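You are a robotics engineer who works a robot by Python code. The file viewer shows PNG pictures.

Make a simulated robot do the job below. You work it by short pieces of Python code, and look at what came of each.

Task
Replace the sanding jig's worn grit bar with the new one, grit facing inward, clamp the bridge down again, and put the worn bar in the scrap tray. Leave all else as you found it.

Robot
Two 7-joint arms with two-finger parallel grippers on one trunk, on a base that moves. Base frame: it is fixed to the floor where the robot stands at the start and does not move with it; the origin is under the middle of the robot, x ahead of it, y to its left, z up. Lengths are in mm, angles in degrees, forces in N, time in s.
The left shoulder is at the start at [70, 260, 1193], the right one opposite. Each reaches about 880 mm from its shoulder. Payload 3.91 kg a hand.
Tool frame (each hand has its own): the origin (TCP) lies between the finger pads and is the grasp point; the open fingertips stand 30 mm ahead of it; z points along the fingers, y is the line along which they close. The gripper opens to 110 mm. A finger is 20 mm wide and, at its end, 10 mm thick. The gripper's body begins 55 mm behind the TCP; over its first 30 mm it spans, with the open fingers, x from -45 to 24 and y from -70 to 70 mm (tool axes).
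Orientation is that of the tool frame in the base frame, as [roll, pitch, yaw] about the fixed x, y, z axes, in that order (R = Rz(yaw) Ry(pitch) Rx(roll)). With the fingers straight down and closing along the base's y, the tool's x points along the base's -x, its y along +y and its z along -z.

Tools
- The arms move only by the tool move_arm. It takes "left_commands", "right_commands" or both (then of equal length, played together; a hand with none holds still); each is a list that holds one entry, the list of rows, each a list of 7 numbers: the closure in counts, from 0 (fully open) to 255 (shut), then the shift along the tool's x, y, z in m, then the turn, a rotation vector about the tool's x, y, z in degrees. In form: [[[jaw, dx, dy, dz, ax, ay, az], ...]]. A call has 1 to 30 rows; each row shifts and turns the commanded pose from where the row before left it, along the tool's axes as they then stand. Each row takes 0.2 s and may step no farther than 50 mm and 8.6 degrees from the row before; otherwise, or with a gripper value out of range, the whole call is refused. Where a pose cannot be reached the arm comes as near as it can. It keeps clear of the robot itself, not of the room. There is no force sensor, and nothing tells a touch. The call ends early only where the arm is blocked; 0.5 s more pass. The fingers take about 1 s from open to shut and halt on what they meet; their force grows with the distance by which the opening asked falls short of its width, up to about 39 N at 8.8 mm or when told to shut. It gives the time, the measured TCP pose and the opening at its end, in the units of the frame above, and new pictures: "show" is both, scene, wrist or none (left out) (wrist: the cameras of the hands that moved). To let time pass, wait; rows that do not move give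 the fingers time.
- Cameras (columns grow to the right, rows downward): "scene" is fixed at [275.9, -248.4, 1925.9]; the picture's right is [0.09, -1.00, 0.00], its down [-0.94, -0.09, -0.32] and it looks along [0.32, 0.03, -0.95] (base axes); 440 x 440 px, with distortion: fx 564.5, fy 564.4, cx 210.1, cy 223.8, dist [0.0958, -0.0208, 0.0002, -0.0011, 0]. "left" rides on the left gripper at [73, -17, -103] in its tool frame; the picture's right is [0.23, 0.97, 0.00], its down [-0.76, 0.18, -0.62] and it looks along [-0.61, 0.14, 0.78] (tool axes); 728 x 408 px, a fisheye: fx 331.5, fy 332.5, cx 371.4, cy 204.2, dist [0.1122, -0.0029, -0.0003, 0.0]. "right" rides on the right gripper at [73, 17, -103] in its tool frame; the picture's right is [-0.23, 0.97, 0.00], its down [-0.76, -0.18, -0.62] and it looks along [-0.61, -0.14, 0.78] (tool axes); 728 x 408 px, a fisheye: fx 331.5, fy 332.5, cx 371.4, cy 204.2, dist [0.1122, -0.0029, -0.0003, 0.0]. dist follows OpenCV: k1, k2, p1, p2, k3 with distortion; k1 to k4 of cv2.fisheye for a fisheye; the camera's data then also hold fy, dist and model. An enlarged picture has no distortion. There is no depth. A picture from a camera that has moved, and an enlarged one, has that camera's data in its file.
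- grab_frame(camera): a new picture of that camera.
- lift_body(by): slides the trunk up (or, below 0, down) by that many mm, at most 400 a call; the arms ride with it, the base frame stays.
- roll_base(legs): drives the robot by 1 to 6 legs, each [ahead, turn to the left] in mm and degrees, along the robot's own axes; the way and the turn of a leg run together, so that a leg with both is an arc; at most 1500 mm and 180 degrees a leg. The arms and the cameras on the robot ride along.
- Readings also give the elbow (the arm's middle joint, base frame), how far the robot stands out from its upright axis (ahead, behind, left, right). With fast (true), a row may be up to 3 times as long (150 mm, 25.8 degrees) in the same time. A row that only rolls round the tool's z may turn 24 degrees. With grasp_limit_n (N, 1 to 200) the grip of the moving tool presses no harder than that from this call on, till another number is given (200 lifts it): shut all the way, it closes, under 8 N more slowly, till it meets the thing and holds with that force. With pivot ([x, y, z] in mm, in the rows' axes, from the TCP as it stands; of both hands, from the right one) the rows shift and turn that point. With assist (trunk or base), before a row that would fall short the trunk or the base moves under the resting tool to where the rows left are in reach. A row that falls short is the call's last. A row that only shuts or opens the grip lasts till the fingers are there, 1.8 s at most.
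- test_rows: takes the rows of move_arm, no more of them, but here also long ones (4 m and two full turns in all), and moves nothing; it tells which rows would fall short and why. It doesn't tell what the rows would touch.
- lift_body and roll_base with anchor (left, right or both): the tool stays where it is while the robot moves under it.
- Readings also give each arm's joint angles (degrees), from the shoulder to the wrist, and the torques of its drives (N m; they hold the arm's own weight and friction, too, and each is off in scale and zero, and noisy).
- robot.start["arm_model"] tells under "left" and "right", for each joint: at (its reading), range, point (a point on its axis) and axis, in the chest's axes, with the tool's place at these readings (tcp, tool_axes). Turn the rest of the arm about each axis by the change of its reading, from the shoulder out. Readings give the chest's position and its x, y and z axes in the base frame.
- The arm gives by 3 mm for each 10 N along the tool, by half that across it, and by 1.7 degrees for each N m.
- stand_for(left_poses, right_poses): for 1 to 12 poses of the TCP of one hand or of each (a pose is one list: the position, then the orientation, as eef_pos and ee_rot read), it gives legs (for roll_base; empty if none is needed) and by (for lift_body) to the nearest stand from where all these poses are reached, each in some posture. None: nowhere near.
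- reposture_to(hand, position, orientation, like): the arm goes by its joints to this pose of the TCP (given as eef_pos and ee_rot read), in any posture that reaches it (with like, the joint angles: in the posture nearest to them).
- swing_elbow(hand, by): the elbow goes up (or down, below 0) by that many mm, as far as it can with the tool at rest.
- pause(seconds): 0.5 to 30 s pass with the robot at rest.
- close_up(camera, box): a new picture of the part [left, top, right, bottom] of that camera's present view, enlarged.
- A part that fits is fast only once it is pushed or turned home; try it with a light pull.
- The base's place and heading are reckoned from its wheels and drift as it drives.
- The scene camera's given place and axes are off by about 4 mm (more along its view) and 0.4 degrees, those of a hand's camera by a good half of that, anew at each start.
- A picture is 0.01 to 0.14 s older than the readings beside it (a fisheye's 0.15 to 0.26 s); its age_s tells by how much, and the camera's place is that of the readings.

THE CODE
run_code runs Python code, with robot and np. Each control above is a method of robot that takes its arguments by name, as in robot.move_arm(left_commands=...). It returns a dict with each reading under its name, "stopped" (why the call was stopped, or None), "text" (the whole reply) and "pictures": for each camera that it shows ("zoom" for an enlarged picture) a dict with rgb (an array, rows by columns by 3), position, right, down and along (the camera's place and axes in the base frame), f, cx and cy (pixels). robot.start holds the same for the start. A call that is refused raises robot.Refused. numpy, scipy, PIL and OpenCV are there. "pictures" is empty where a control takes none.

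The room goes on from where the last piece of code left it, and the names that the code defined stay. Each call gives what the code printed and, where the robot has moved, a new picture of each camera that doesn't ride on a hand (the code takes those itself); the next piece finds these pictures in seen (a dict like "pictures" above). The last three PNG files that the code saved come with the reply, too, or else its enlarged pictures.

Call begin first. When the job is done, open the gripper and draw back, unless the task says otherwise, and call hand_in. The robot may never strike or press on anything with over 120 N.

Request:
begin()

```text
The code runs in /workdir/runs/start0.
clock: 0.0
left_eef_pos: [424.8, 434.9, 1041.3]
left_ee_rot: [-179.9, 0.0, 180.0]
left_opening: 110.3
left_joint angles: [-27.7, 135.9, 14.3, 119.9, -51.0, 23.7, 145.8]
left_joint torques: [13.65, 9.48, 5.89, -1.85, 0.04, -0.05, 0.11]
left_elbow: [226.4, 518.8, 1425.0]
right_eef_pos: [411.5, -290.4, 941.1]
right_ee_rot: [179.9, 0.0, -179.7]
right_opening: 109.9
right_joint angles: [99.0, 47.0, -99.7, 130.0, -83.6, 2.8, 172.5]
right_joint torques: [18.46, -0.75, 7.72, 0.19, 0.05, 0.14, -0.19]
right_elbow: [345.3, -517.3, 1233.6]
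trunk travel left (down, up): [-703.0, 237.0]
robot x, y, heading: [-0.5, -1.6, 0.0]
stands out: [478.0, 284.0, 601.0, 587.0]
chest position: [0.4, 0.1, 1191.8]
chest axes: [[1.0, 0.0, -0.0002], [0.0, 1.0, 0.0], [0.0002, 0.0, 1.0]]
at 0 s; pictures: scene
```

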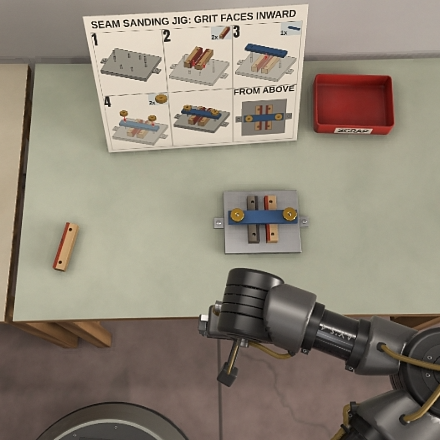

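```python
from PIL import Image
import cv2, json
print({k:(v if k!='pictures' else list(v)) for k,v in robot.start.items()})
def save(p,name):
    Image.fromarray(p['rgb']).save(name)
r=robot.close_up(camera='scene',box=[80,0,310,160]); save(r['pictures']['zoom'],'a.png'); print(r['pictures']['zoom']['rgb'].shape)
r=robot.close_up(camera='scene',box=[205,170,320,270]); save(r['pictures']['zoom'],'b.png')
r=robot.close_up(camera='scene',box=[30,205,110,285]); save(r['pictures']['zoom'],'c.png')
print({k:v for k,v in r['pictures']['zoom'].items() if k!='rgb'})
```

```text
{'stopped': None, 'text': 'clock: 0.0\nleft_eef_pos: [424.8, 434.9, 1041.3]\nleft_ee_rot: [-179.9, 0.0, 180.0]\nleft_opening: 110.3\nleft_joint angles: [-27.7, 135.9, 14.3, 119.9, -51.0, 23.7, 145.8]\nleft_joint torques: [13.65, 9.48, 5.89, -1.85, 0.04, -0.05, 0.11]\nleft_elbow: [226.4, 518.8, 1425.0]\nright_eef_pos: [411.5, -290.4, 941.1]\nright_ee_rot: [179.9, 0.0, -179.7]\nright_opening: 109.9\nright_joint angles: [99.0, 47.0, -99.7, 130.0, -83.6, 2.8, 172.5]\nright_joint torques: [18.46, -0.75, 7.72, 0.19, 0.05, 0.14, -0.19]\nright_elbow: [345.3, -517.3, 1233.6]\ntrunk travel left (down, up): [-703.0, 237.0]\nrobot x, y, heading: [-0.5, -1.6, 0.0]\nstands out: [478.0, 284.0, 601.0, 587.0]\nchest position: [0.4, 0.1, 1191.8]\nchest axes: [[1.0, 0.0, -0.0002], [0.0, 1.0, 0.0], [0.0002, 0.0, 1.0]]', 'clock': 0.0, 'left_eef_pos': [424.8, 434.9, 1041.3], 'left_ee_rot': [-179.9, 0.0, 180.0], 'left_opening': 110.3, 'left_joint angles': [-27.7, 135.9, 14.3, 119.9, -51.0, 23.7, 145.8], 'left_joint torques': [13.65, 9.48, 5.89, -1.85, 0.04, -0.05, 0.11], 'left_elbow': [226.4, 518.8, 1425.0], 'right_eef_pos': [411.5, -290.4, 941.1], 'right_ee_rot': [179.9, 0.0, -179.7], 'right_opening': 109.9, 'right_joint angles':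 [99.0, 47.0, -99.7, 130.0, -83.6, 2.8, 172.5], 'right_joint torques': [18.46, -0.75, 7.72, 0.19, 0.05, 0.14, -0.19], 'right_elbow': [345.3, -517.3, 1233.6], 'trunk travel left (down, up)': [-703.0, 237.0], 'robot x, y, heading': [-0.5, -1.6, 0.0], 'stands out': [478.0, 284.0, 601.0, 587.0], 'chest position': [0.4, 0.1, 1191.8], 'chest axes': [[1.0, 0.0, -0.0002], [0.0, 1.0, 0.0], [0.0002, 0.0, 1.0]], 'pictures': ['scene', 'right', 'left'], 'arm_model': {'left': {'at': [-27.71, 135.94, 14.27, 119.93, -50.97, 23.72, 145.83], 'range': [[-66.0, 170.0], [-23.0, 147.0], [-147.0, 147.0], [2.0, 144.0], [-84.0, 84.0], [-115.0, 115.0], [-172.0, 172.0]], 'point': [[69.8, 187.7, 0.1], [69.8, 260.1, 0.1], [107.8, 339.0, 72.3], [225.3, 517.7, 231.6], [398.7, 417.5, 110.3], [424.6, 435.1, 39.3], [424.6, 435.0, -15.7]], 'axis': [[0.0, -1.0, 0.0], [0.8853, 0.0, -0.4649], [-0.3341, -0.6953, -0.6363], [-0.095, 0.6965, -0.7112], [-0.7574, -0.5142, -0.4024], [-0.5617, 0.8274, -0.0002], [-0.0002, 0.0001, 1.0]], 'slides': [False, False, False, False, False, False, False], 'tcp': [424.6, 435.0, -150.7], 'tool_axes': [[-1.0, 0.0, -0.0002], [0.0, 1.0, -0.0001], [0.0002, -0.0001, -1.0]]}, 'right': {'at': [98.98, 47.04, -99.65, 130.01, -83.65, 2.85, 172.46], 'range': [[-66.0, 170.0], [-23.0, 147.0], [-147.0, 147.0], [2.0, 144.0], [-84.0, 84.0], [-115.0, 115.0], [-172.0, 172.0]], 'point': [[69.8, -187.8, 0.1], [69.8, -260.2, 0.1], [146.2, -343.3, 12.2], [347.5, -516.3, 38.7], [409.0, -291.6, 14.9], [412.7, -292.0, -62.5], [412.6, -291.9, -117.5]], 'axis': [[0.0, -1.0, 0.0], [0.1563, 0.0, -0.9877], [0.6732, -0.7318, 0.1065], [-0.0329, 0.1142, 0.9929], [0.9906, -0.1285, 0.0476], [0.1286, 0.9917, 0.0016], [-0.0019, 0.0019, -1.0]], 'slides': [False, False, False, False, False, False, False], 'tcp': [412.4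, -291.6, -252.5], 'tool_axes': [[-1.0, -0.0026, 0.0019], [-0.0026, 1.0, 0.0019], [-0.0019, 0.0019, -1.0]]}}}
(440, 440, 3)
{'position': array([ 275.9, -248.4, 1925.9]), 'right': array([ 0.0945, -0.9955,  0.    ]), 'down': array([-0.9433, -0.0895, -0.3197]), 'along': array([ 0.3183,  0.0302, -0.9475]), 'f': 3117.6, 'cx': 987.0, 'cy': 103.6, 'age_s': 0.021}
at 0 s; pictures: a.png, b.png, c.png
```

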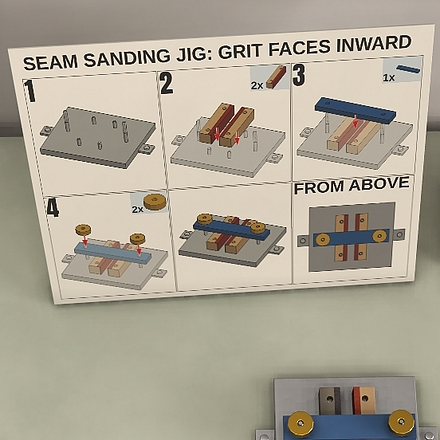

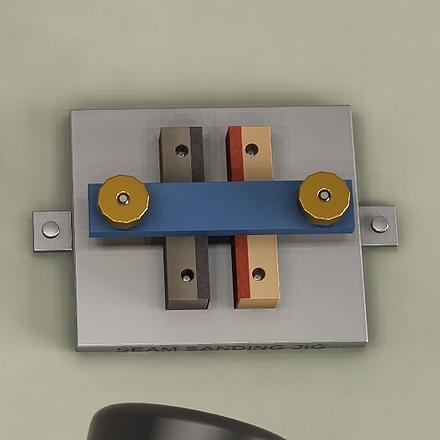

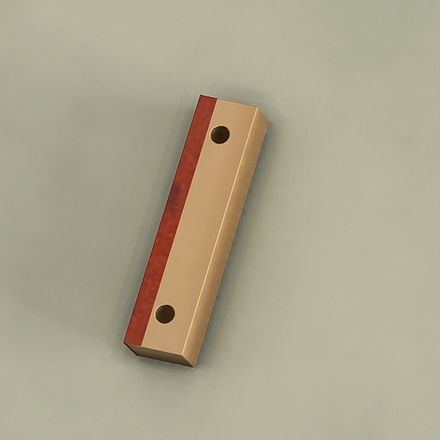

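```python
r=robot.close_up(camera='scene',box=[90,25,200,155]); a=r['pictures']['zoom']['rgb']
r=robot.close_up(camera='scene',box=[160,20,300,155]); b=r['pictures']['zoom']['rgb']
print(a.shape,b.shape)
Image.fromarray(np.hstack([cv2.resize(a,(700,700),interpolation=cv2.INTER_CUBIC),cv2.resize(b,(700,700),interpolation=cv2.INTER_CUBIC)])).save('a.png')
save(robot.start['pictures']['left'],'b.png');save(robot.start['pictures']['right'],'c.png')
for c in ['left','right','scene']:
    print({k:v for k,v in robot.start['pictures'][c].items() if k!='rgb'})
```

```text
(440, 440, 3) (440, 440, 3)
{'position': array([ 351.6,  417.3, 1146.2]), 'right': array([-2.275e-01,  9.738e-01, -4.000e-04]), 'down': array([0.7613, 0.1781, 0.6235]), 'along': array([ 0.6072,  0.1415, -0.7818]), 'f': 331.5, 'cx': 371.4, 'cy': 204.2, 'fy': 332.5, 'dist': array([ 0.1122, -0.0029, -0.0003,  0.    ]), 'model': 'fisheye', 'age_s': 0.182}
{'position': array([ 340.1, -273.5, 1044.2]), 'right': array([2.246e-01, 9.744e-01, 1.000e-04]), 'down': array([ 0.7636, -0.1761,  0.6211]), 'along': array([ 0.6053, -0.1394, -0.7837]), 'f': 331.5, 'cx': 371.4, 'cy': 204.2, 'fy': 332.5, 'dist': array([ 0.1122, -0.0029, -0.0003,  0.    ]), 'model': 'fisheye', 'age_s': 0.257}
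{'position': array([ 275.9, -248.4, 1925.9]), 'right': array([ 0.0945, -0.9955,  0.    ]), 'down': array([-0.9433, -0.0895, -0.3197]), 'along': array([ 0.3183,  0.0302, -0.9475]), 'f': 564.5, 'cx': 210.1, 'cy': 223.8, 'fy': 564.4, 'dist': array([ 0.0958, -0.0208,  0.0002, -0.0011,  0.    ]), 'model': 'radial', 'age_s': 0.021}
at 0 s; pictures: a.png, b.png, c.png
```

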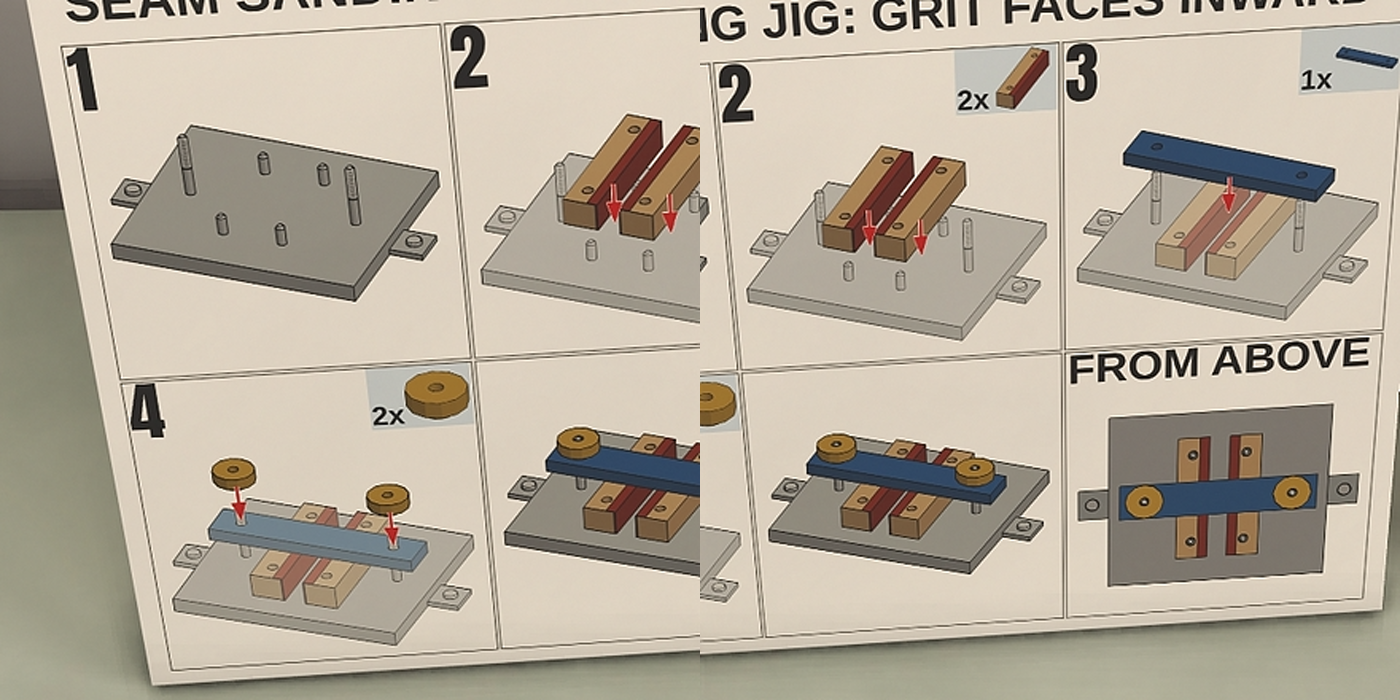

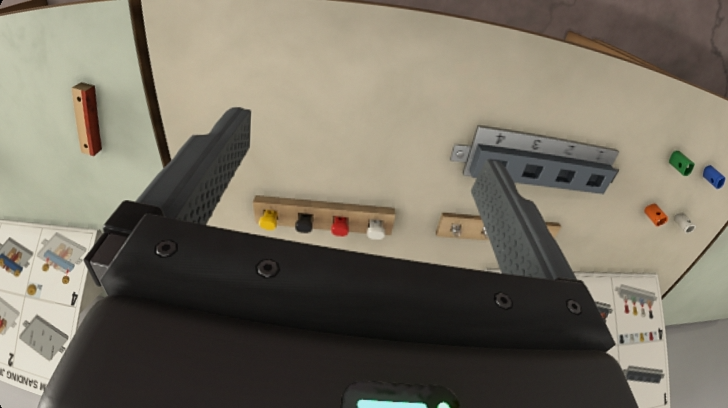

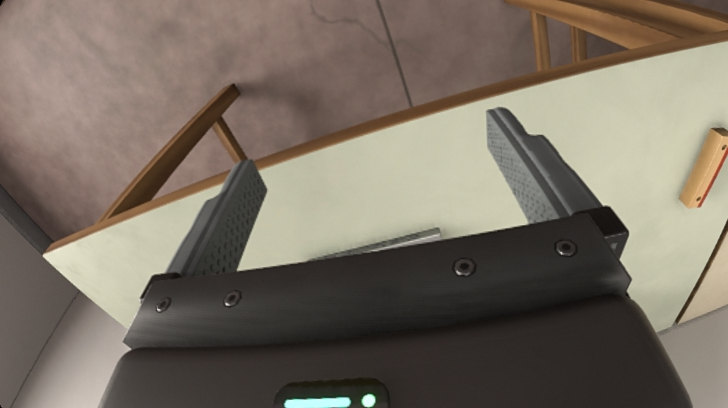

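```python
from scipy.spatial.transform import Rotation as Rot
from scipy.optimize import least_squares
np.set_printoptions(precision=2,suppress=True)
def axes(p):
    M=np.array([p['right'],p['down'],p['along']],float).T
    U,_,V=np.linalg.svd(M); return U@V
def Kof(p): return np.array([[p['f'],0,p['cx']],[0,p.get('fy',p['f']),p['cy']],[0,0,1.]])
def ray(p,uv):
    K=Kof(p); uv=np.array(uv,float).reshape(1,1,2)
    m=p.get('model')
    if m=='fisheye': x=cv2.fisheye.undistortPoints(uv,K,np.array(p['dist'],float)).ravel()
    elif m=='radial': x=cv2.undistortPoints(uv,K,np.array(p['dist'],float)).ravel()
    else: x=np.array([(uv[0,0,0]-p['cx'])/p['f'],(uv[0,0,1]-p['cy'])/p.get('fy',p['f'])])
    d=axes(p)@np.array([x[0],x[1],1]); return np.array(p['position'],float),d/np.linalg.norm(d)
def proj(p,X):
    X=np.atleast_2d(np.array(X,float)); c=(X-np.array(p['position']))@axes(p); K=Kof(p); m=p.get('model')
    if m=='fisheye':
        r=np.hypot(c[:,0],c[:,1]); th=np.arctan2(r,c[:,2]); k=p['dist']
        td=th*(1+k[0]*th**2+k[1]*th**4+k[2]*th**6+k[3]*th**8); s=td/np.maximum(r,1e-9)
        return np.c_[K[0,0]*c[:,0]*s+K[0,2],K[1,1]*c[:,1]*s+K[1,2]].squeeze()
    d=np.array(p['dist'],float) if m=='radial' else np.zeros(5)
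    return cv2.projectPoints(c,np.zeros(3),np.zeros(3),K,d)[0].squeeze()
def onz(p,uv,z):
    o,d=ray(p,uv); return o+d*(z-o[2])/d[2]
def tri(obs):
    A=np.zeros((3,3));b=np.zeros(3);R=[]
    for p,uv in obs:
        o,d=ray(p,uv);P=np.eye(3)-np.outer(d,d);A+=P;b+=P@o;R.append((o,P))
    X=np.linalg.solve(A,b); return X,np.array([np.linalg.norm(P@(X-o)) for o,P in R])
S=robot.start['pictures']
zb=robot.close_up(camera='scene',box=[30,205,110,285])['pictures']['zoom']
zj=robot.close_up(camera='scene',box=[205,170,320,270])['pictures']['zoom']
zl=robot.close_up(camera='left',box=[45,70,135,170])['pictures']['zoom']; save(zl,'a.png')
zr=robot.close_up(camera='right',box=[640,110,728,220])['pictures']['zoom']; save(zr,'b.png')
print(zl['rgb'].shape)
print(tri([(zb,(220,134)),(S['left'],(86,146))]),tri([(zb,(165,314)),(S['left'],(79,99))]))
```

```text
(728, 728, 3)
(array([610.65,  74.24, 803.78]), array([2.68, 2.68])) (array([539.34,  82.63, 804.22]), array([2.44, 2.44]))
at 0 s; pictures: a.png, b.png
```

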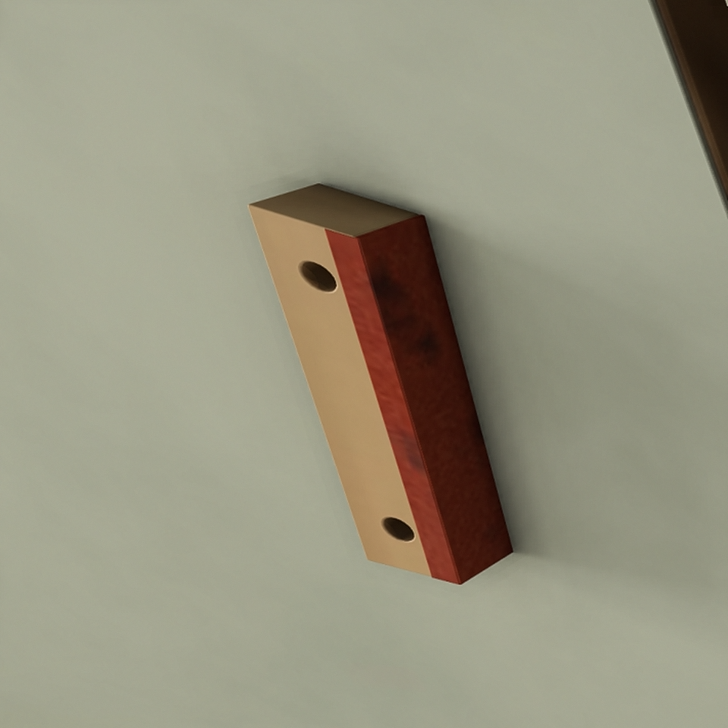

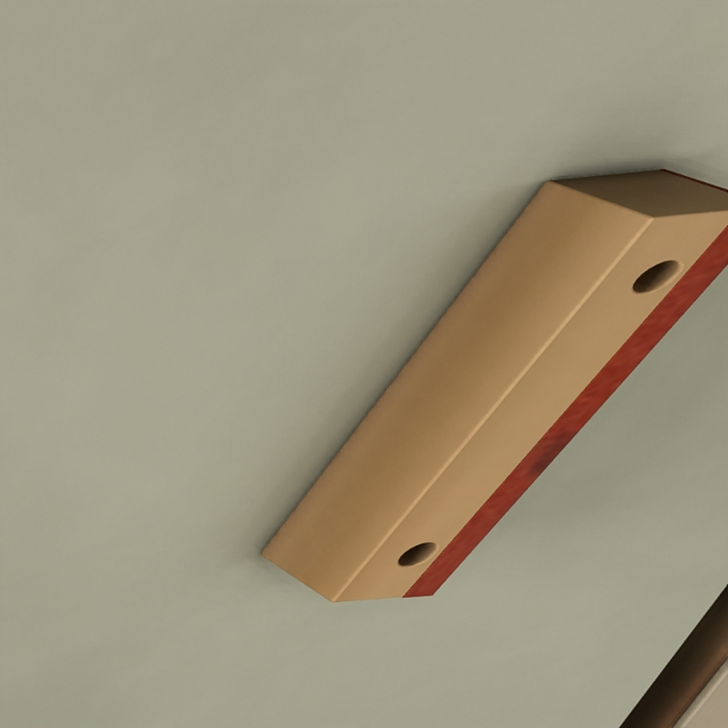

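```python
print(tri([(zb,(220,134)),(zl,(398,528)),(zr,(417,554))]),tri([(zb,(165,314)),(zl,(318,276)),(zr,(656,276))]))
print(tri([(zl,(398,528)),(zr,(417,554))]),tri([(zl,(318,276)),(zr,(656,276))]))
print('bottom corner',tri([(zl,(318,184)),(zr,(551,181))]),'top corner',tri([(zl,(249,205)),(zr,(654,216))]))
for n,uv,z in [('nutL',(123,197),835),('nutR',(324,195),835),('wornfar',(181,150),812),('wornnear',(187,275),812),('gfar',(251,149),812),('gnear',(258,274),812),('pl',(70,109),792),('pl',(351,105),792),('pl',(367,341),792),('pl',(76,346),792)]:
    print(n,onz(zj,uv,z))
for uv in [(317,75),(391,76),(395,126),(316,124)]: print('tray',onz(S['scene'],uv,820))
for uv in [(109,152),(297,139),(10,320),(430,313)]: print('tab',onz(S['scene'],uv,780))
```

```text
(array([612.31,  72.2 , 799.25]), array([4.68, 2.96, 3.04])) (array([540.83,  80.72, 799.26]), array([4.36, 2.81, 3.01]))
(array([611.23,  68.62, 798.3 ]), array([0.38, 0.38])) (array([539.88,  77.  , 798.29]), array([0.19, 0.19]))
bottom corner (array([524.99,  68.36, 779.38]), array([0.13, 0.13])) top corner (array([524.91,  68.31, 798.25]), array([0.3, 0.3]))
nutL [ 668.59 -266.81  835.  ]
nutR [ 679.88 -373.72  835.  ]
wornfar [ 707.23 -296.78  812.  ]
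wornnear [ 635.62 -305.09  812.  ]
gfar [ 711.46 -335.06  812.  ]
gnear [ 639.8  -343.17  812.  ]
pl [ 733.72 -233.64  792.  ]
pl [ 751.1  -391.13  792.  ]
pl [ 613.79 -406.11  792.  ]
pl [ 596.04 -248.94  792.  ]
tray [1021.46 -419.06  820.  ]
tray [1032.33 -582.49  820.  ]
tray [ 908.25 -591.43  820.  ]
tray [ 898.48 -421.89  820.  ]
tab [807.61  28.17 780.  ]
tab [ 879.57 -387.35  780.  ]
tab [421.12 166.8  780.  ]
tab [ 514.58 -668.91  780.  ]
at 0 s; pictures: none, as the robot has not moved
```

```python
last={k:v for k,v in robot.start.items()}
JAW={'left':0,'right':0}
def upd(r):
    for k,v in r.items():
        if k not in('pictures','text'): last[k]=v
    return r
def pose(h): return np.array(last[h+'_eef_pos'],float),Rot.from_euler('xyz',last[h+'_ee_rot'],degrees=True)
RD=Rot.from_matrix(np.diag([-1.,1,-1]))
def Rz(a): return Rot.from_euler('z',a,degrees=True)
def down(yaw): return Rz(yaw)*RD
def yawof(R):
    y=R.apply([0,1,0]); return np.degrees(np.arctan2(-y[0],y[1]))
def rows_to(p0,R0,p1,R1,jaw,step=30,astep=7,n=None):
    rv=(R0.inv()*R1).as_rotvec(degrees=True); d=np.array(p1,float)-p0
    if n is None: n=int(max(1,np.ceil(np.linalg.norm(d)/step),np.ceil(np.linalg.norm(rv)/astep)))
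    rows=[];R=R0
    for i in range(n):
        rows.append([int(jaw),*(R.inv().apply(d/n)/1000).tolist(),*(rv/n).tolist()]); R=R*Rot.from_rotvec(rv/n,degrees=True)
    return rows
def st(h):
    p,R=pose(h); z=R.apply([0,0,1])
    print(h,'t',last['clock'],'p',p,'yaw %.1f'%yawof(R),'tilt',np.degrees(z[:2]),'open',last[h+'_opening'],'q',last[h+'_joint angles'],'tq',last[h+'_joint torques'],'stopped',last.get('stopped'))
def send(h,rows,quiet=False,**kw):
    for i in range(0,len(rows),30):
        r=upd(robot.move_arm(**{h+'_commands':[rows[i:i+30]]},**kw)); JAW[h]=rows[min(i+29,len(rows)-1)][0]
        if r['stopped']: print('STOPPED',r['text']); break
    if not quiet: st(h)
    return r
def goto(h,p,R=None,jaw=None,step=30,astep=7,n=None,**kw):
    p0,R0=pose(h)
    return send(h,rows_to(p0,R0,p,R0 if R is None else R,JAW[h] if jaw is None else jaw,step,astep,n),**kw)
def test(h,wps):
    p0,R0=pose(h);rows=[]
    for p,R in wps:
        rows+=rows_to(p0,R0,p,R,JAW[h],n=1);p0,R0=np.array(p,float),R
    print(robot.test_rows(**{h+'_commands':[rows]})['text'])
def grab(h,name=None):
    p=robot.grab_frame(camera=h)['pictures'][h]
    if name: save(p,name)
    return p
def zoom(h,box,name=None):
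    p=robot.close_up(camera=h,box=[int(b) for b in box])['pictures']['zoom']
    if name: save(p,name)
    return p
test('right',[([500,-320,960],down(6)),([640,-320,930],down(6)),([673,-320,860],down(6)),([673,-320,860],down(96)),([673,-320,860],down(186)),([673,-320,860],down(276))])
```

```text
every row is in reach
at 0 s; pictures: scene
```

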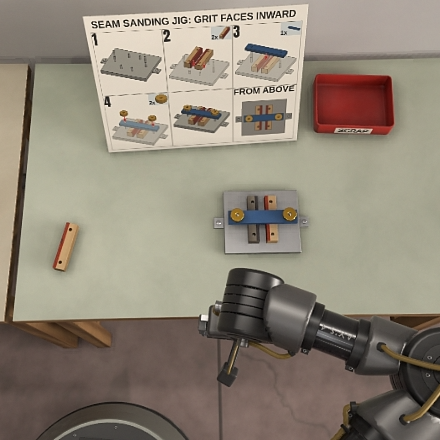

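```python
goto('right',[500,-320,960],down(6))
goto('right',[640,-325,925],down(6))
robot.pause(seconds=0.5)
V1=grab('right','a.png')
```

```text
right t 1.3 p [ 500.9 -321.7  958.5] yaw 5.7 tilt [-0.12  0.19] open 109.9 q [110.1, 43.0, -116.1, 108.5, -73.7, 10.2, 147.9] tq [19.92, -2.58, 8.45, -0.43, -0.05, 0.09, -0.18] stopped None
right t 2.8 p [ 639.6 -325.8  924.9] yaw 6.2 tilt [-0.41  0.06] open 109.9 q [102.1, 25.2, -122.3, 64.6, -70.2, 21.4, 123.6] tq [26.89, 0.03, 6.68, -2.14, 0.14, 0.1, -0.15] stopped None
at 3 s; pictures: scene, a.png
```

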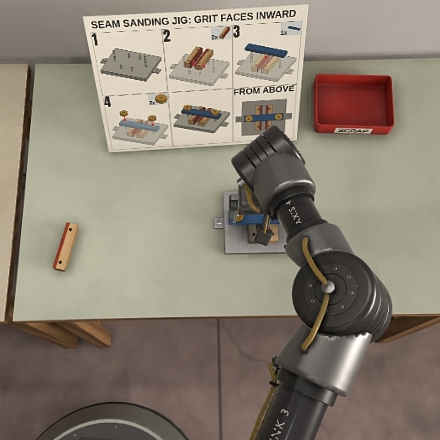

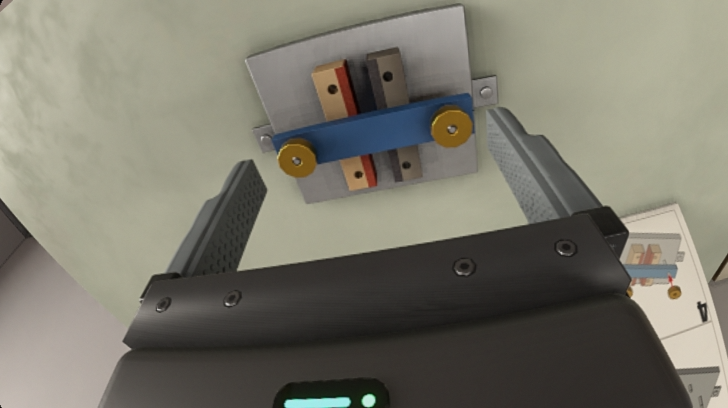

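```python
def rec(h,box,name=None):
    z=zoom(h,box,name); z['tcp']=pose(h); return z
Z1=rec('right',[240,0,500,220],'a.png')
Z1a=rec('right',[400,80,500,180],'b.png')
Z1b=rec('right',[250,110,350,210],'c.png')
print({k:v for k,v in Z1.items() if k!='rgb'})
print({k:v for k,v in V1.items() if k!='rgb'})
```

```text
{'position': array([ 566.6, -314. , 1029.5]), 'right': array([ 0.12,  0.99, -0.  ]), 'down': array([ 0.78, -0.09,  0.62]), 'along': array([ 0.62, -0.08, -0.78]), 'f': 816.3, 'cx': 368.3, 'cy': 629.1, 'age_s': 0.255, 'tcp': (array([ 639.6, -325.8,  924.9]), Rotation.from_matrix(array([[-0.99, -0.11, -0.01],
                            [-0.11,  0.99,  0.  ],
                            [ 0.01,  0.  , -1.  ]])))}
{'position': array([ 566.6, -314. , 1029.5]), 'right': array([ 0.12,  0.99, -0.  ]), 'down': array([ 0.78, -0.09,  0.62]), 'along': array([ 0.62, -0.08, -0.78]), 'f': 331.5, 'cx': 371.4, 'cy': 204.2, 'fy': 332.5, 'dist': array([ 0.11, -0.  , -0.  ,  0.  ]), 'model': 'fisheye', 'age_s': 0.255}
at 3 s; pictures: a.png, b.png, c.png
```

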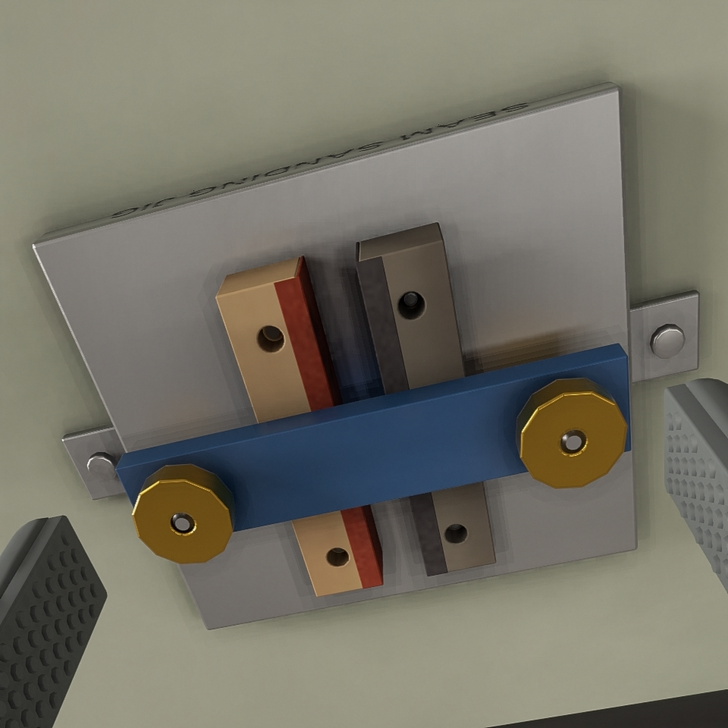

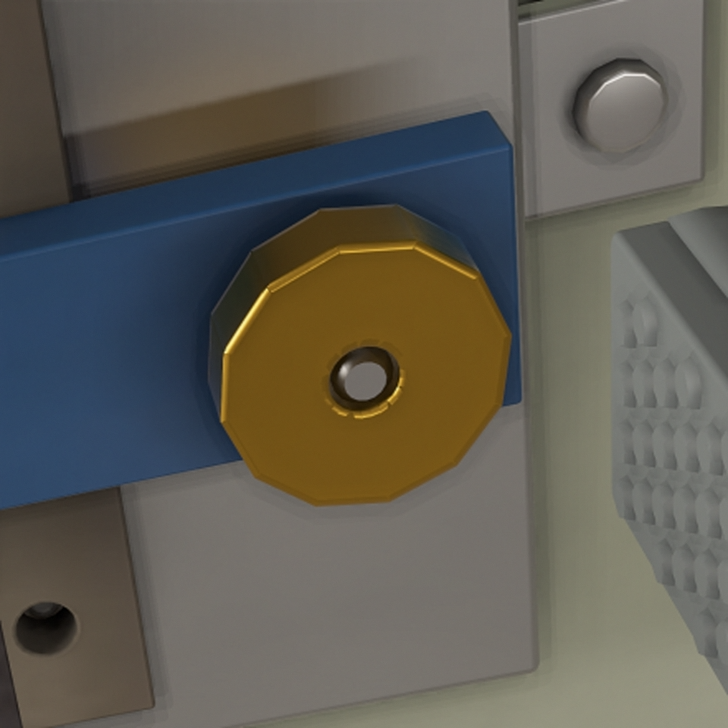

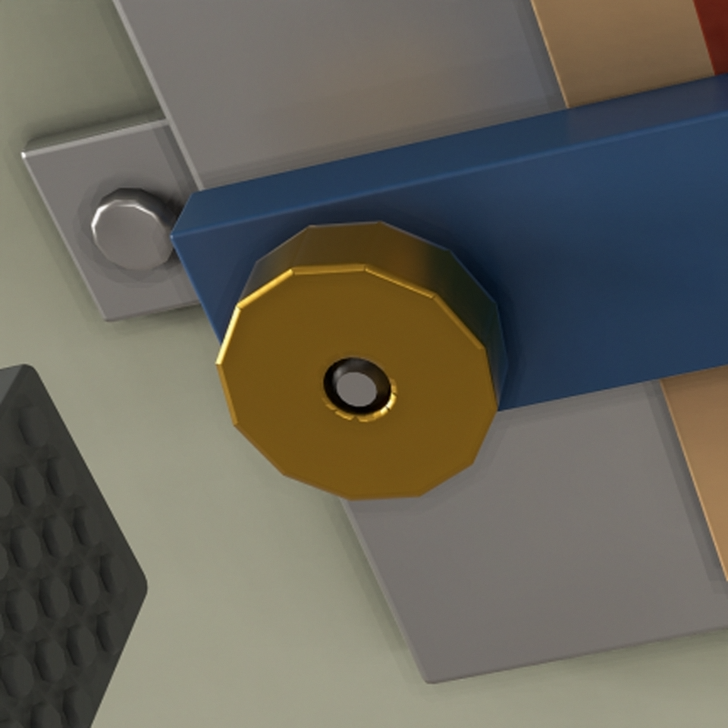

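```python
def boxof(h,pts,m=15):
    p=grab(h); uv=np.atleast_2d(proj(p,pts)); lo=uv.min(0)-m;hi=uv.max(0)+m
    return [max(0,lo[0]),max(0,lo[1]),min(728,hi[0]),min(408,hi[1])]
JC=np.array([673,-322,800.])
corn=[JC+Rz(6).apply([a,b,0]) for a in(-70,70) for b in (-80,80)]
goto('right',[672,-350,925],down(96)); robot.pause(seconds=0.5)
Z2=rec('right',boxof('right',corn,5),'a.png')
goto('right',[700,-315,925],down(186)); robot.pause(seconds=0.5)
Z3=rec('right',boxof('right',corn,5),'b.png')
goto('right',[672,-290,925],down(270)); robot.pause(seconds=0.5)
Z4=rec('right',boxof('right',corn,5),'c.png')
```

```text
right t 6.4 p [ 672.6 -349.6  926.2] yaw 95.9 tilt [ 0.22 -0.18] open 109.9 q [101.9, 20.1, -131.4, 50.8, -66.4, 31.5, 27.3] tq [27.55, -0.57, 4.9, -3.33, -0.02, 0.17, -0.2] stopped None
right t 9.9 p [ 700.1 -313.2  924.7] yaw -174.0 tilt [-0.  0.] open 109.9 q [98.7, 9.8, -141.1, 36.7, -62.6, 43.9, -62.1] tq [29.36, -0.05, 3.73, -4.81, 0.22, 0.19, -0.27] stopped None
right t 13.2 p [ 673.3 -290.6  924.2] yaw -89.9 tilt [0.5 0. ] open 109.9 q [102.8, 16.0, -132.7, 56.0, -62.2, 31.1, -137.0] tq [28.02, -0.26, 4.9, -3.35, 0.24, 0.24, -0.28] stopped None
at 14 s; pictures: scene, a.png, b.png, c.png
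```

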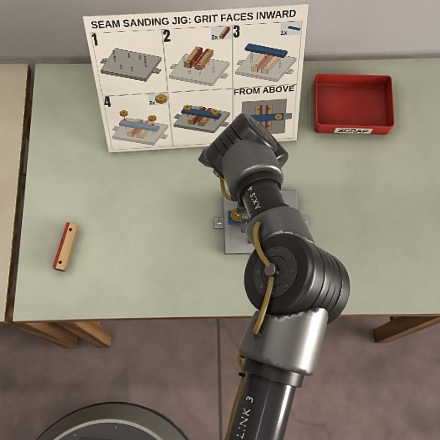

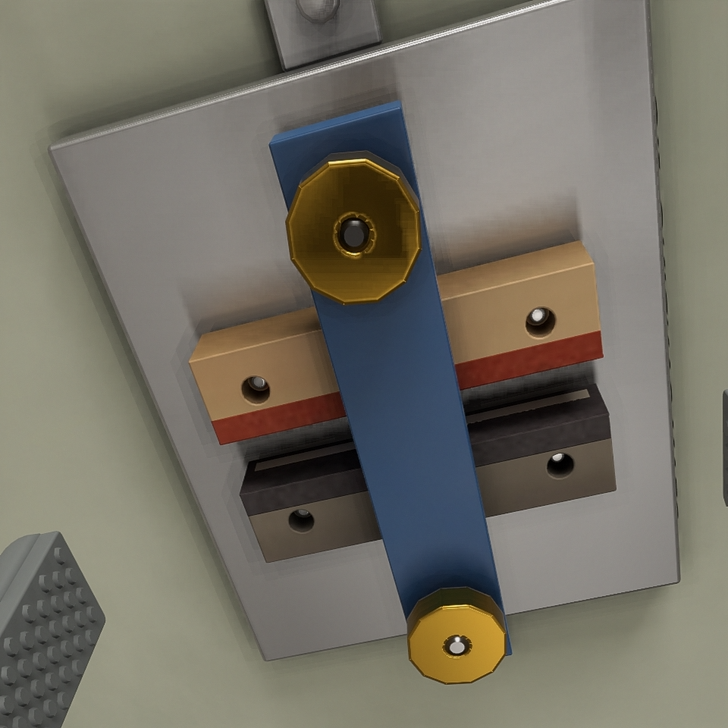

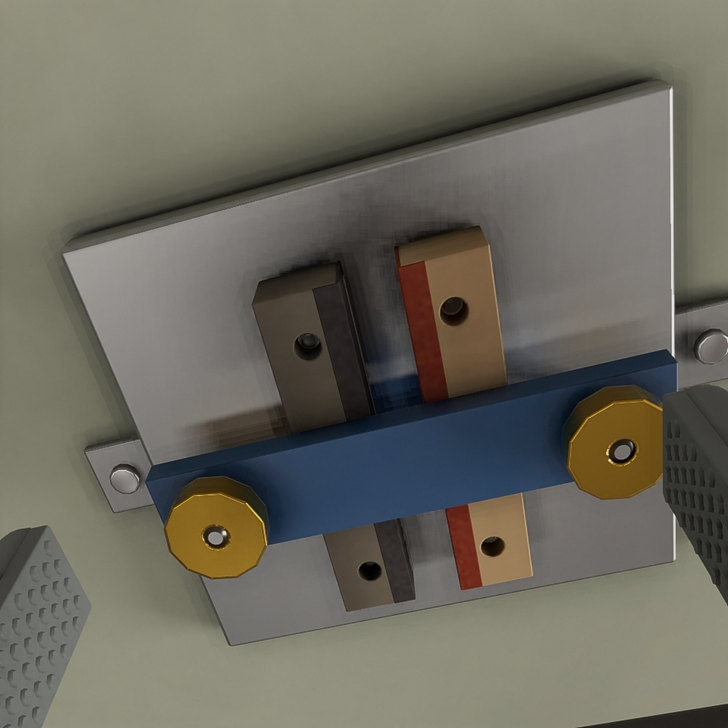

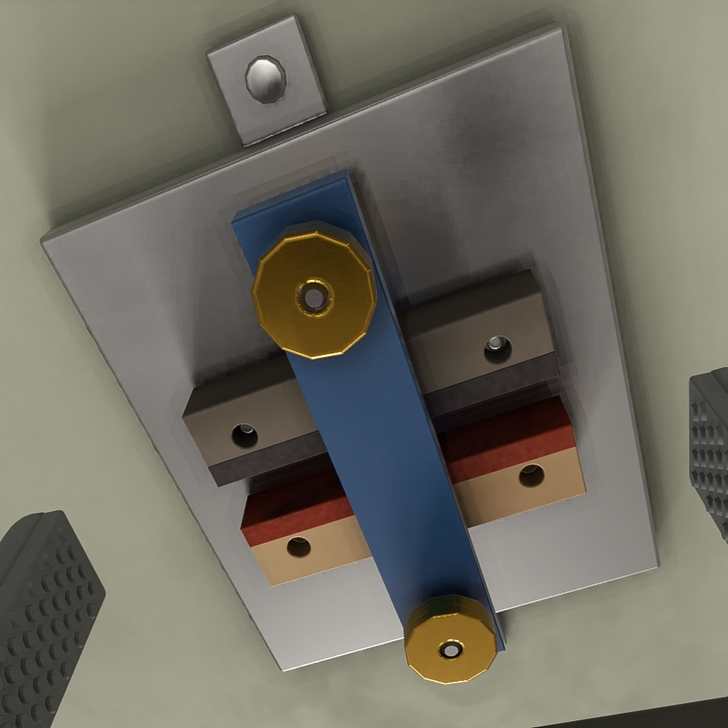

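```python
OBS=[(Z1,dict(sL=(573,442),sR=(182,523),wn=(411,305),wf=(456,533),gn=(271,339),gf=(338,557),pnL=(617,89),pnR=(34,245),pfL=(636,549),pfR=(208,629),bnL=(627,358),bnR=(117,468))),
(Z2,dict(sR=(354,235),sL=(457,647),gf=(256,390),gn=(540,322),wf=(301,520),wn=(560,465),pfR=(52,150),pfL=(266,660),pnL=(679,581),bfR=(271,145),bnR=(401,107),bnL=(511,655))),
(Z3,dict(sL=(216,538),sR=(623,452),wf=(307,346),wn=(370,571),gf=(454,311),gn=(493,546),pfL=(64,254),pfR=(671,88),pnL=(231,645),pnR=(675,560),bfL=(147,481),bfR=(677,365))),
(Z4,dict(sL=(314,298),sR=(451,651),wn=(245,436),wf=(497,350),gn=(299,547),gf=(531,476),pnL=(42,242),pfL=(562,29),pnR=(283,670),pfR=(659,566),bnL=(233,223),bfL=(347,178),bfR=(505,649)))]
names=sorted({k for _,o in OBS for k in o})
X0={k:tri([(z,o[k]) for z,o in OBS if k in o]) for k in names}
for k in names: print(k,X0[k])
for z,_ in OBS:
    p,R=z['tcp']; print(R.inv().apply(z['position']-p), (R.inv().as_matrix()@axes(z)).T.ravel().round(4).tolist())
def corr(z,he,dv=np.zeros(6)):
    p,R=z['tcp']; q=dict(z)
    dR=Rot.from_rotvec(R.apply(he[3:]),degrees=True); dV=Rot.from_rotvec(dv[3:],degrees=True)
    pos=z['position']+R.apply(he[:3]); pos=p+dV.apply(pos-p)+dv[:3]
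    A=(dV*dR).as_matrix()@axes(z); q['position']=pos;q['right'],q['down'],q['along']=A.T; return q
def BA(OBS,names,X0):
    n=len(OBS)
    def f(x):
        he=x[:6];dv=x[6:6+6*n].reshape(n,6);P=dict(zip(names,x[6+6*n:].reshape(-1,3)))
        r=[he[:3]/2,he[3:]/0.25,(dv[:,:3]/0.4).ravel(),(dv[:,3:]/0.1).ravel()]
        for i,(z,o) in enumerate(OBS):
            q=corr(z,he,dv[i]); r.append((proj(q,[P[k] for k in o])-np.array(list(o.values()))).ravel()/0.8)
        return np.concatenate(r)
    s=least_squares(f,np.r_[np.zeros(6+6*n),np.concatenate([X0[k][0] for k in names])])
    C=np.linalg.inv(s.jac.T@s.jac); print('rms',np.sqrt(np.mean(s.fun**2)),'he',s.x[:6],'sd',np.sqrt(np.diag(C))[:6]); print(s.x[6:6+6*n].reshape(n,6))
    return s.x[:6],dict(zip(names,s.x[6+6*n:].reshape(-1,3)))
HE,P=BA(OBS,names,X0)
for k in names: print(k,P[k])
```

```text
bfL (array([ 675.31, -252.45,  821.46]), array([0.63, 0.63]))
bfR (array([ 691.32, -392.85,  822.09]), array([2.02, 0.8 , 1.39]))
bnL (array([ 649.64, -256.47,  822.21]), array([1.15, 1.71, 1.89]))
bnR (array([ 665.7 , -397.27,  820.79]), array([0.86, 0.86]))
gf (array([ 707.66, -339.89,  812.24]), array([1.24, 1.92, 1.36, 1.82]))
gn (array([ 637.24, -347.62,  812.21]), array([1.36, 1.89, 1.14, 1.77]))
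pfL (array([ 729.21, -240.25,  792.64]), array([1.18, 1.86, 1.12, 1.68]))
pfR (array([ 746.3 , -394.74,  792.4 ]), array([1.23, 1.58, 1.21, 1.36]))
pnL (array([ 594.23, -254.99,  792.23]), array([1.95, 1.54, 1.19, 1.7 ]))
pnR (array([ 610.64, -409.69,  792.25]), array([1.32, 0.95, 0.96]))
sL (array([ 664.63, -271.91,  836.31]), array([1.59, 1.88, 1.16, 1.75]))
sR (array([ 676.07, -377.79,  836.29]), array([1.19, 2.06, 1.21, 1.68]))
wf (array([ 703.56, -302.02,  811.82]), array([1.42, 2.02, 1.51, 1.9 ]))
wn (array([ 633.05, -309.81,  812.22]), array([1.58, 1.89, 1.23, 1.72]))
[  72.03   19.8  -104.07] [-0.2254, 0.9743, 0.0027, -0.7592, -0.1739, -0.6272, -0.6106, -0.1434, 0.7788]
[  72.18   15.81 -103.2 ] [-0.2278, 0.9737, -0.0025, -0.7609, -0.1796, -0.6235, -0.6075, -0.1402, 0.7818]
[  74.26   17.66 -103.5 ] [-0.2273, 0.9738, -0.0002, -0.7625, -0.1781, -0.622, -0.6058, -0.1412, 0.783]
[  74.17   16.73 -103.26] [-0.2282, 0.9736, 0.0017, -0.7614, -0.1774, -0.6235, -0.6068, -0.1436, 0.7818]
rms 0.47771580297744043 he [-0.77  1.59 -0.    0.05  0.11 -0.06] sd [1.95 0.64 2.   0.08 0.1  0.24]
[[-0.08 -0.13  0.43  0.01  0.03 -0.06]
 [-0.27  0.16 -0.1  -0.01 -0.02  0.04]
 [ 0.26  0.19 -0.11  0.04 -0.   -0.  ]
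 [ 0.09 -0.22 -0.22 -0.04 -0.03  0.03]]
bfL [ 676.32 -253.47  821.96]
bfR [ 691.44 -393.19  822.17]
bnL [ 649.57 -256.29  822.5 ]
bnR [ 664.75 -396.38  821.47]
gf [ 707.74 -339.79  812.3 ]
gn [ 637.42 -347.72  812.2 ]
pfL [ 729.   -240.25  792.74]
pfR [ 746.44 -394.49  792.39]
pnL [ 594.18 -255.29  792.12]
pnR [ 611.49 -410.09  791.63]
sL [ 664.56 -272.06  836.41]
sR [ 676.32 -377.7   836.35]
wf [ 703.52 -302.    811.95]
wn [ 633.12 -309.97  812.21]
at 14 s; pictures: none, as the robot has not moved
```

```python
def fitnut(z,top,bot,c,he=None):
    q=corr(z,HE if he is None else he)
    def f(x):
        cx,cy,zt,r,ph,hh=x; res=[(cx-c[0])/0.3,(cy-c[1])/0.3]
        a=np.radians(ph+30*np.arange(12)); 
        for pts,zz in((top,zt),(bot,zt-hh)):
            U=proj(q,np.c_[cx+r*np.cos(a),cy+r*np.sin(a),np.full(12,zz)])
            for uv in pts:
                d=U-np.array(uv); res+=list(d[np.argmin((d**2).sum(1))]/2)
        return res
    b=min((least_squares(f,[c[0],c[1],835,15,ph,10]) for ph in(0,10,20)),key=lambda s:s.cost); print(b.x,b.cost); return b.x
nL=fitnut(Z1a,[(340,244),(415,242),(478,277),(511,335),(504,404),(456,465),(388,501),(317,505),(255,474),(222,419),(226,351),(268,286)],[(320,209),(397,206),(250,252),(209,316)],P['sL'])
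nR=fitnut(Z1b,[(293,267),(365,265),(435,295),(484,348),(497,409),(474,463),(420,496),(350,498),(283,472),(233,421),(218,362),(239,304)],[(312,226),(382,222),(451,252),(498,305)],P['sR'])
for i in range(3):
    r=upd(robot.pause(seconds=0.5)); st('right'); g=grab('right'); p,R=pose('right'); print(R.inv().apply(g['position']-p))
print(r['text'])
```

```text
[ 664.49 -271.91  835.91   13.65   12.06    8.45] 9.961115377961619
[ 676.5  -377.39  835.64   13.64   11.77    8.54] 5.126485920218068
right t 14.2 p [ 673.3 -290.4  924. ] yaw -90.0 tilt [0.5 0.1] open 109.9 q [102.8, 16.0, -132.7, 55.9, -62.3, 31.2, -136.8] tq [27.58, 0.0, 5.64, -3.23, 0.17, 0.14, -0.19] stopped None
[  74.18   16.7  -103.13]
right t 14.7 p [ 673.3 -290.5  924. ] yaw -90.0 tilt [0.5 0.1] open 109.9 q [102.8, 16.0, -132.7, 55.9, -62.3, 31.2, -136.8] tq [28.49, 0.4, 5.49, -3.35, 0.14, 0.14, -0.28] stopped None
[  74.28   16.7  -103.13]
right t 15.2 p [ 673.3 -290.5  924. ] yaw -90.0 tilt [0.5 0.1] open 109.9 q [102.8, 16.0, -132.7, 55.9, -62.3, 31.2, -136.8] tq [27.75, 0.28, 5.46, -3.05, 0.12, 0.16, -0.24] stopped None
[  74.28   16.7  -103.13]
clock: 15.2
left_eef_pos: [425.0, 435.0, 1041.1]
left_ee_rot: [-179.9, 0.0, 180.0]
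left_opening: 110.3
left_joint angles: [-27.8, 135.9, 14.3, 119.9, -50.9, 23.7, 145.8]
left_joint torques: [13.74, 9.56, 5.87, -1.75, 0.01, -0.06, 0.11]
left_elbow: [223.9, 519.2, 1425.1]
right_eef_pos: [673.3, -290.5, 924.0]
right_ee_rot: [179.5, -0.1, 90.0]
right_opening: 109.9
right_joint angles: [102.8, 16.0, -132.7, 55.9, -62.3, 31.2, -136.8]
right_joint torques: [27.75, 0.28, 5.46, -3.05, 0.12, 0.16, -0.24]
right_elbow: [436.5, -343.0, 1257.0]
trunk travel left (down, up): [-703.0, 237.0]
robot x, y, heading: [-0.5, -1.6, 0.0]
stands out: [742.0, 284.0, 601.0, 425.0]
chest position: [0.0, 1.0, 1192.8]
chest axes: [[1.0, 0.0, -0.0002], [0.0, 1.0, -0.0001], [0.0002, 0.0001, 1.0]]
at 15 s; pictures: scene
```

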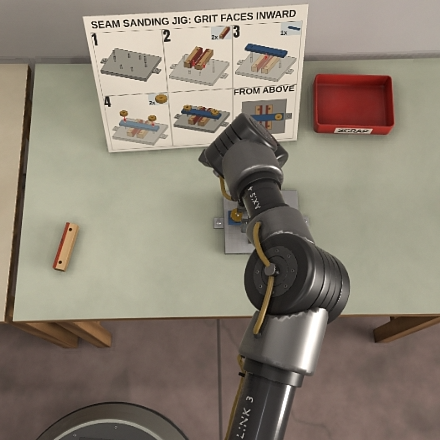

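```python
a_=np.radians(13.13)
MC={'right':np.array([[-np.sin(a_),np.cos(a_),0],[-0.7818*np.cos(a_),-0.7818*np.sin(a_),-0.6235],[-0.6235*np.cos(a_),-0.6235*np.sin(a_),0.7818]]).T}
MP={'right':np.array([73.04,17.04,-103.])}
def campose(g,h='right'):
    R=Rot.from_matrix(axes(g)@MC[h].T); return g['position']-R.apply(MP[h]),R
def fmt(p,R):
    z=R.apply([0,0,1]); return f"{np.round(p,1)} yaw {yawof(R):.2f} tilt {np.degrees(z[:2])}"
goto('right',[660,-272,925],down(180)); goto('right',[640,-272,925],down(90)); goto('right',[640,-272,915],down(-3))
for i in range(6):
    send('right',[[0,0.01,0,0,0,0,0],[0,-0.01,0,0,0,0,0],[0,0,0,0,0,0,0]],quiet=True)
    g=zoom('right',[400,80,500,180]); print(fmt(*pose('right')),'|',fmt(*campose(g)),last['right_joint angles'],last['chest position'])
```

```text
right t 18.3 p [ 658.2 -272.7  925.4] yaw -179.9 tilt [-0.2 -0.2] open 109.9 q [99.4, 17.8, -117.7, 56.0, -74.4, 21.1, -51.2] tq [28.1, 0.64, 6.6, -1.63, 0.06, 0.07, -0.25] stopped None
right t 21.4 p [ 641.4 -272.6  926.6] yaw 89.9 tilt [-0.2  0.1] open 109.9 q [100.7, 21.3, -117.7, 65.0, -72.5, 19.1, 44.4] tq [26.01, -0.44, 6.67, -1.97, 0.09, 0.18, -0.27] stopped None
right t 24.7 p [ 639.4 -270.7  914.9] yaw -2.9 tilt [-0.1  -0.09] open 109.9 q [98.0, 21.6, -115.1, 64.5, -73.0, 16.1, 136.6] tq [27.99, 0.71, 7.54, -1.31, -0.01, 0.06, -0.23] stopped None
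[ 639.6 -271.7  913.7] yaw -2.80 tilt [-0.1  -0.09] | [ 638.7 -270.3  913.4] yaw -2.79 tilt [-0.02 -0.01] [97.9, 21.8, -114.8, 64.6, -73.2, 15.9, 136.4] [0.3, 0.4, 1198.9]
[ 639.3 -270.9  913.8] yaw -2.80 tilt [-0.21 -0.19] | [ 639.5 -270.1  915.1] yaw -2.83 tilt [-0.11 -0.03] [97.8, 21.8, -114.5, 64.6, -73.4, 15.7, 136.3] [0.9, 1.0, 1198.9]
[ 639.4 -272.5  914.3] yaw -2.80 tilt [-0.1  -0.09] | [ 641.3 -271.6  917. ] yaw -2.84 tilt [ 0.02 -0.14] [97.7, 21.8, -114.3, 64.2, -73.6, 15.7, 135.9] [0.1, 0.3, 1198.9]
[ 639.9 -271.6  915.6] yaw -2.80 tilt [-0.1  -0.09] | [ 640.  -270.2  915.9] yaw -2.78 tilt [-0.08 -0.01] [97.6, 21.8, -113.9, 64.3, -73.9, 15.4, 136.0] [0.3, 0.5, 1198.9]
[ 640.  -272.1  916. ] yaw -2.80 tilt [-0.1  -0.09] | [ 640.1 -270.6  916.2] yaw -2.81 tilt [-0.07  0.02] [97.5, 21.8, -113.7, 64.1, -74.1, 15.3, 135.8] [-0.0, 0.1, 1198.9]
[ 638.7 -272.3  913.9] yaw -2.80 tilt [-0.1  -0.09] | [ 638.8 -271.6  915.4] yaw -2.83 tilt [-0.01  0.02] [97.3, 22.0, -113.3, 64.4, -74.3, 14.9, 135.8] [-0.0, 0.1, 1198.9]
at 31 s; pictures: scene, 051_zoom.png, 053_zoom.png, 055_zoom.png
```

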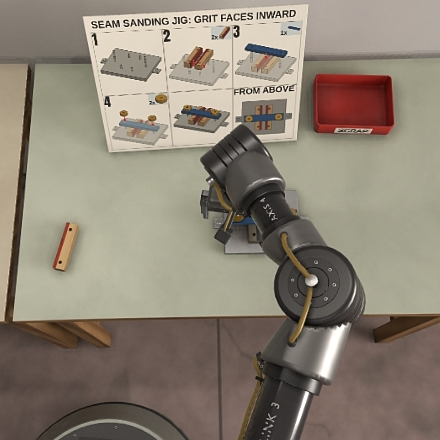

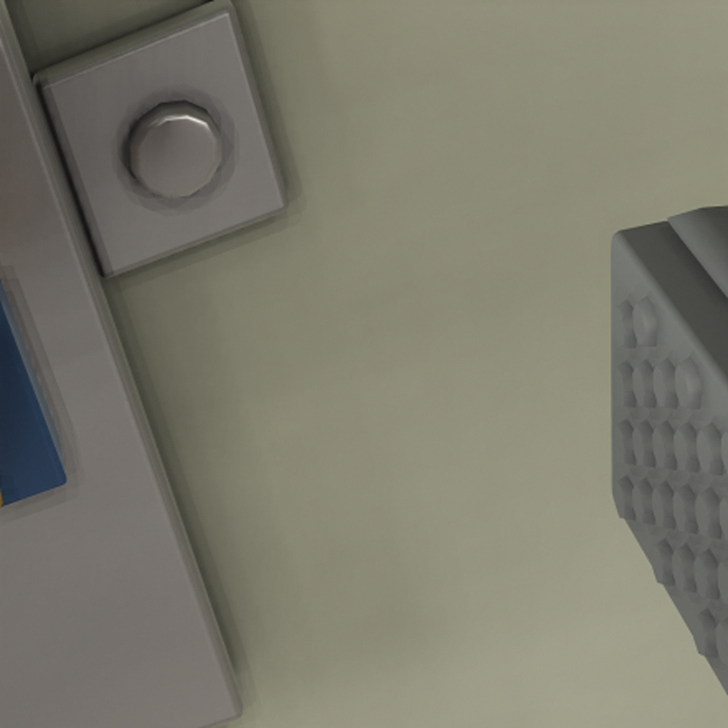

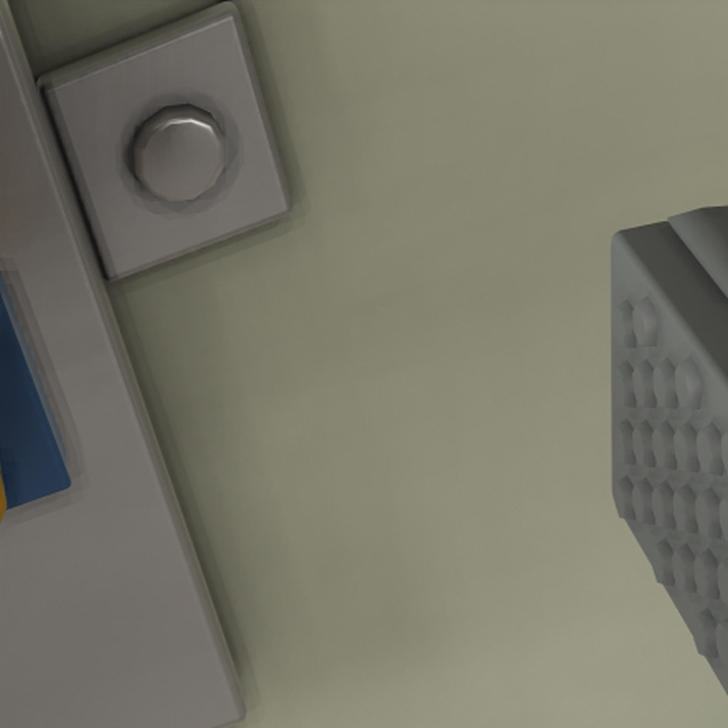

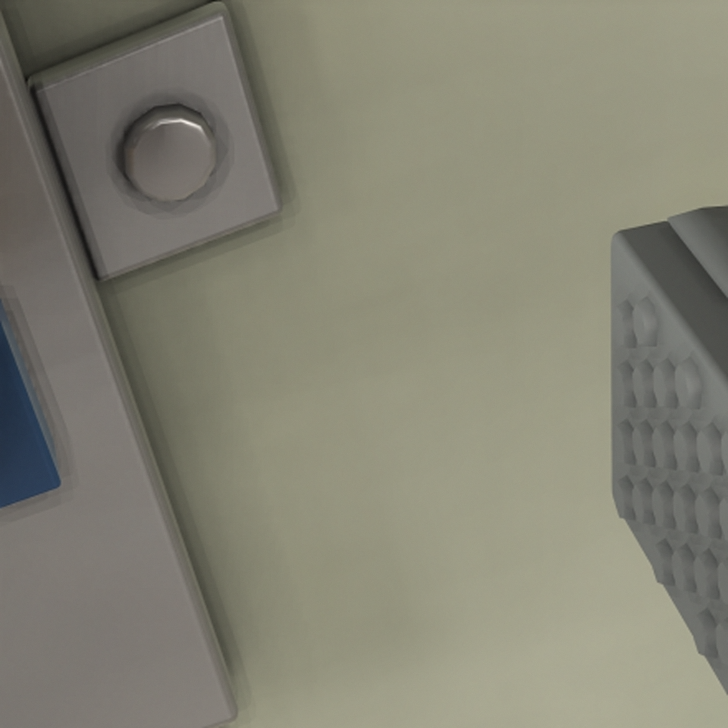

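```python
def tilted(yaw,pitch): return Rz(yaw)*Rot.from_euler('y',-pitch,degrees=True)*RD
print(tilted(-60,55).as_matrix())
for yaw,pp in [(-60,[540,-50,865]),(-45,[480,-100,865]),(-75,[590,-20,865])]:
    test('left',[([450,250,1000],tilted(yaw/2,20)),([pp[0]-20,pp[1]+60,920],tilted(yaw,55)),(pp,tilted(yaw,55))])
```

```text
[[-0.29  0.87  0.41]
 [ 0.5   0.5  -0.71]
 [-0.82  0.   -0.57]]
left hand would fall short: row 2, 3 (row 2: joint 1, 2 at its end (1 is at the shoulder); short by 135.0 mm and 23.0 degrees; another posture of the arm reaches the last pose; with assist the robot looks for a place from which the rows are in reach)
left hand would fall short: row 2, 3 (row 2: joint 1, 2 at its end (1 is at the shoulder); short by 216.0 mm and 30.0 degrees; another posture of the arm reaches the last pose; with assist the robot looks for a place from which the rows are in reach)
left hand would fall short: row 2, 3 (row 2: joint 1, 2 at its end (1 is at the shoulder); short by 108.0 mm and 21.0 degrees; another posture of the arm reaches the last pose; with assist the robot looks for a place from which the rows are in reach)
at 31 s; pictures: scene
```

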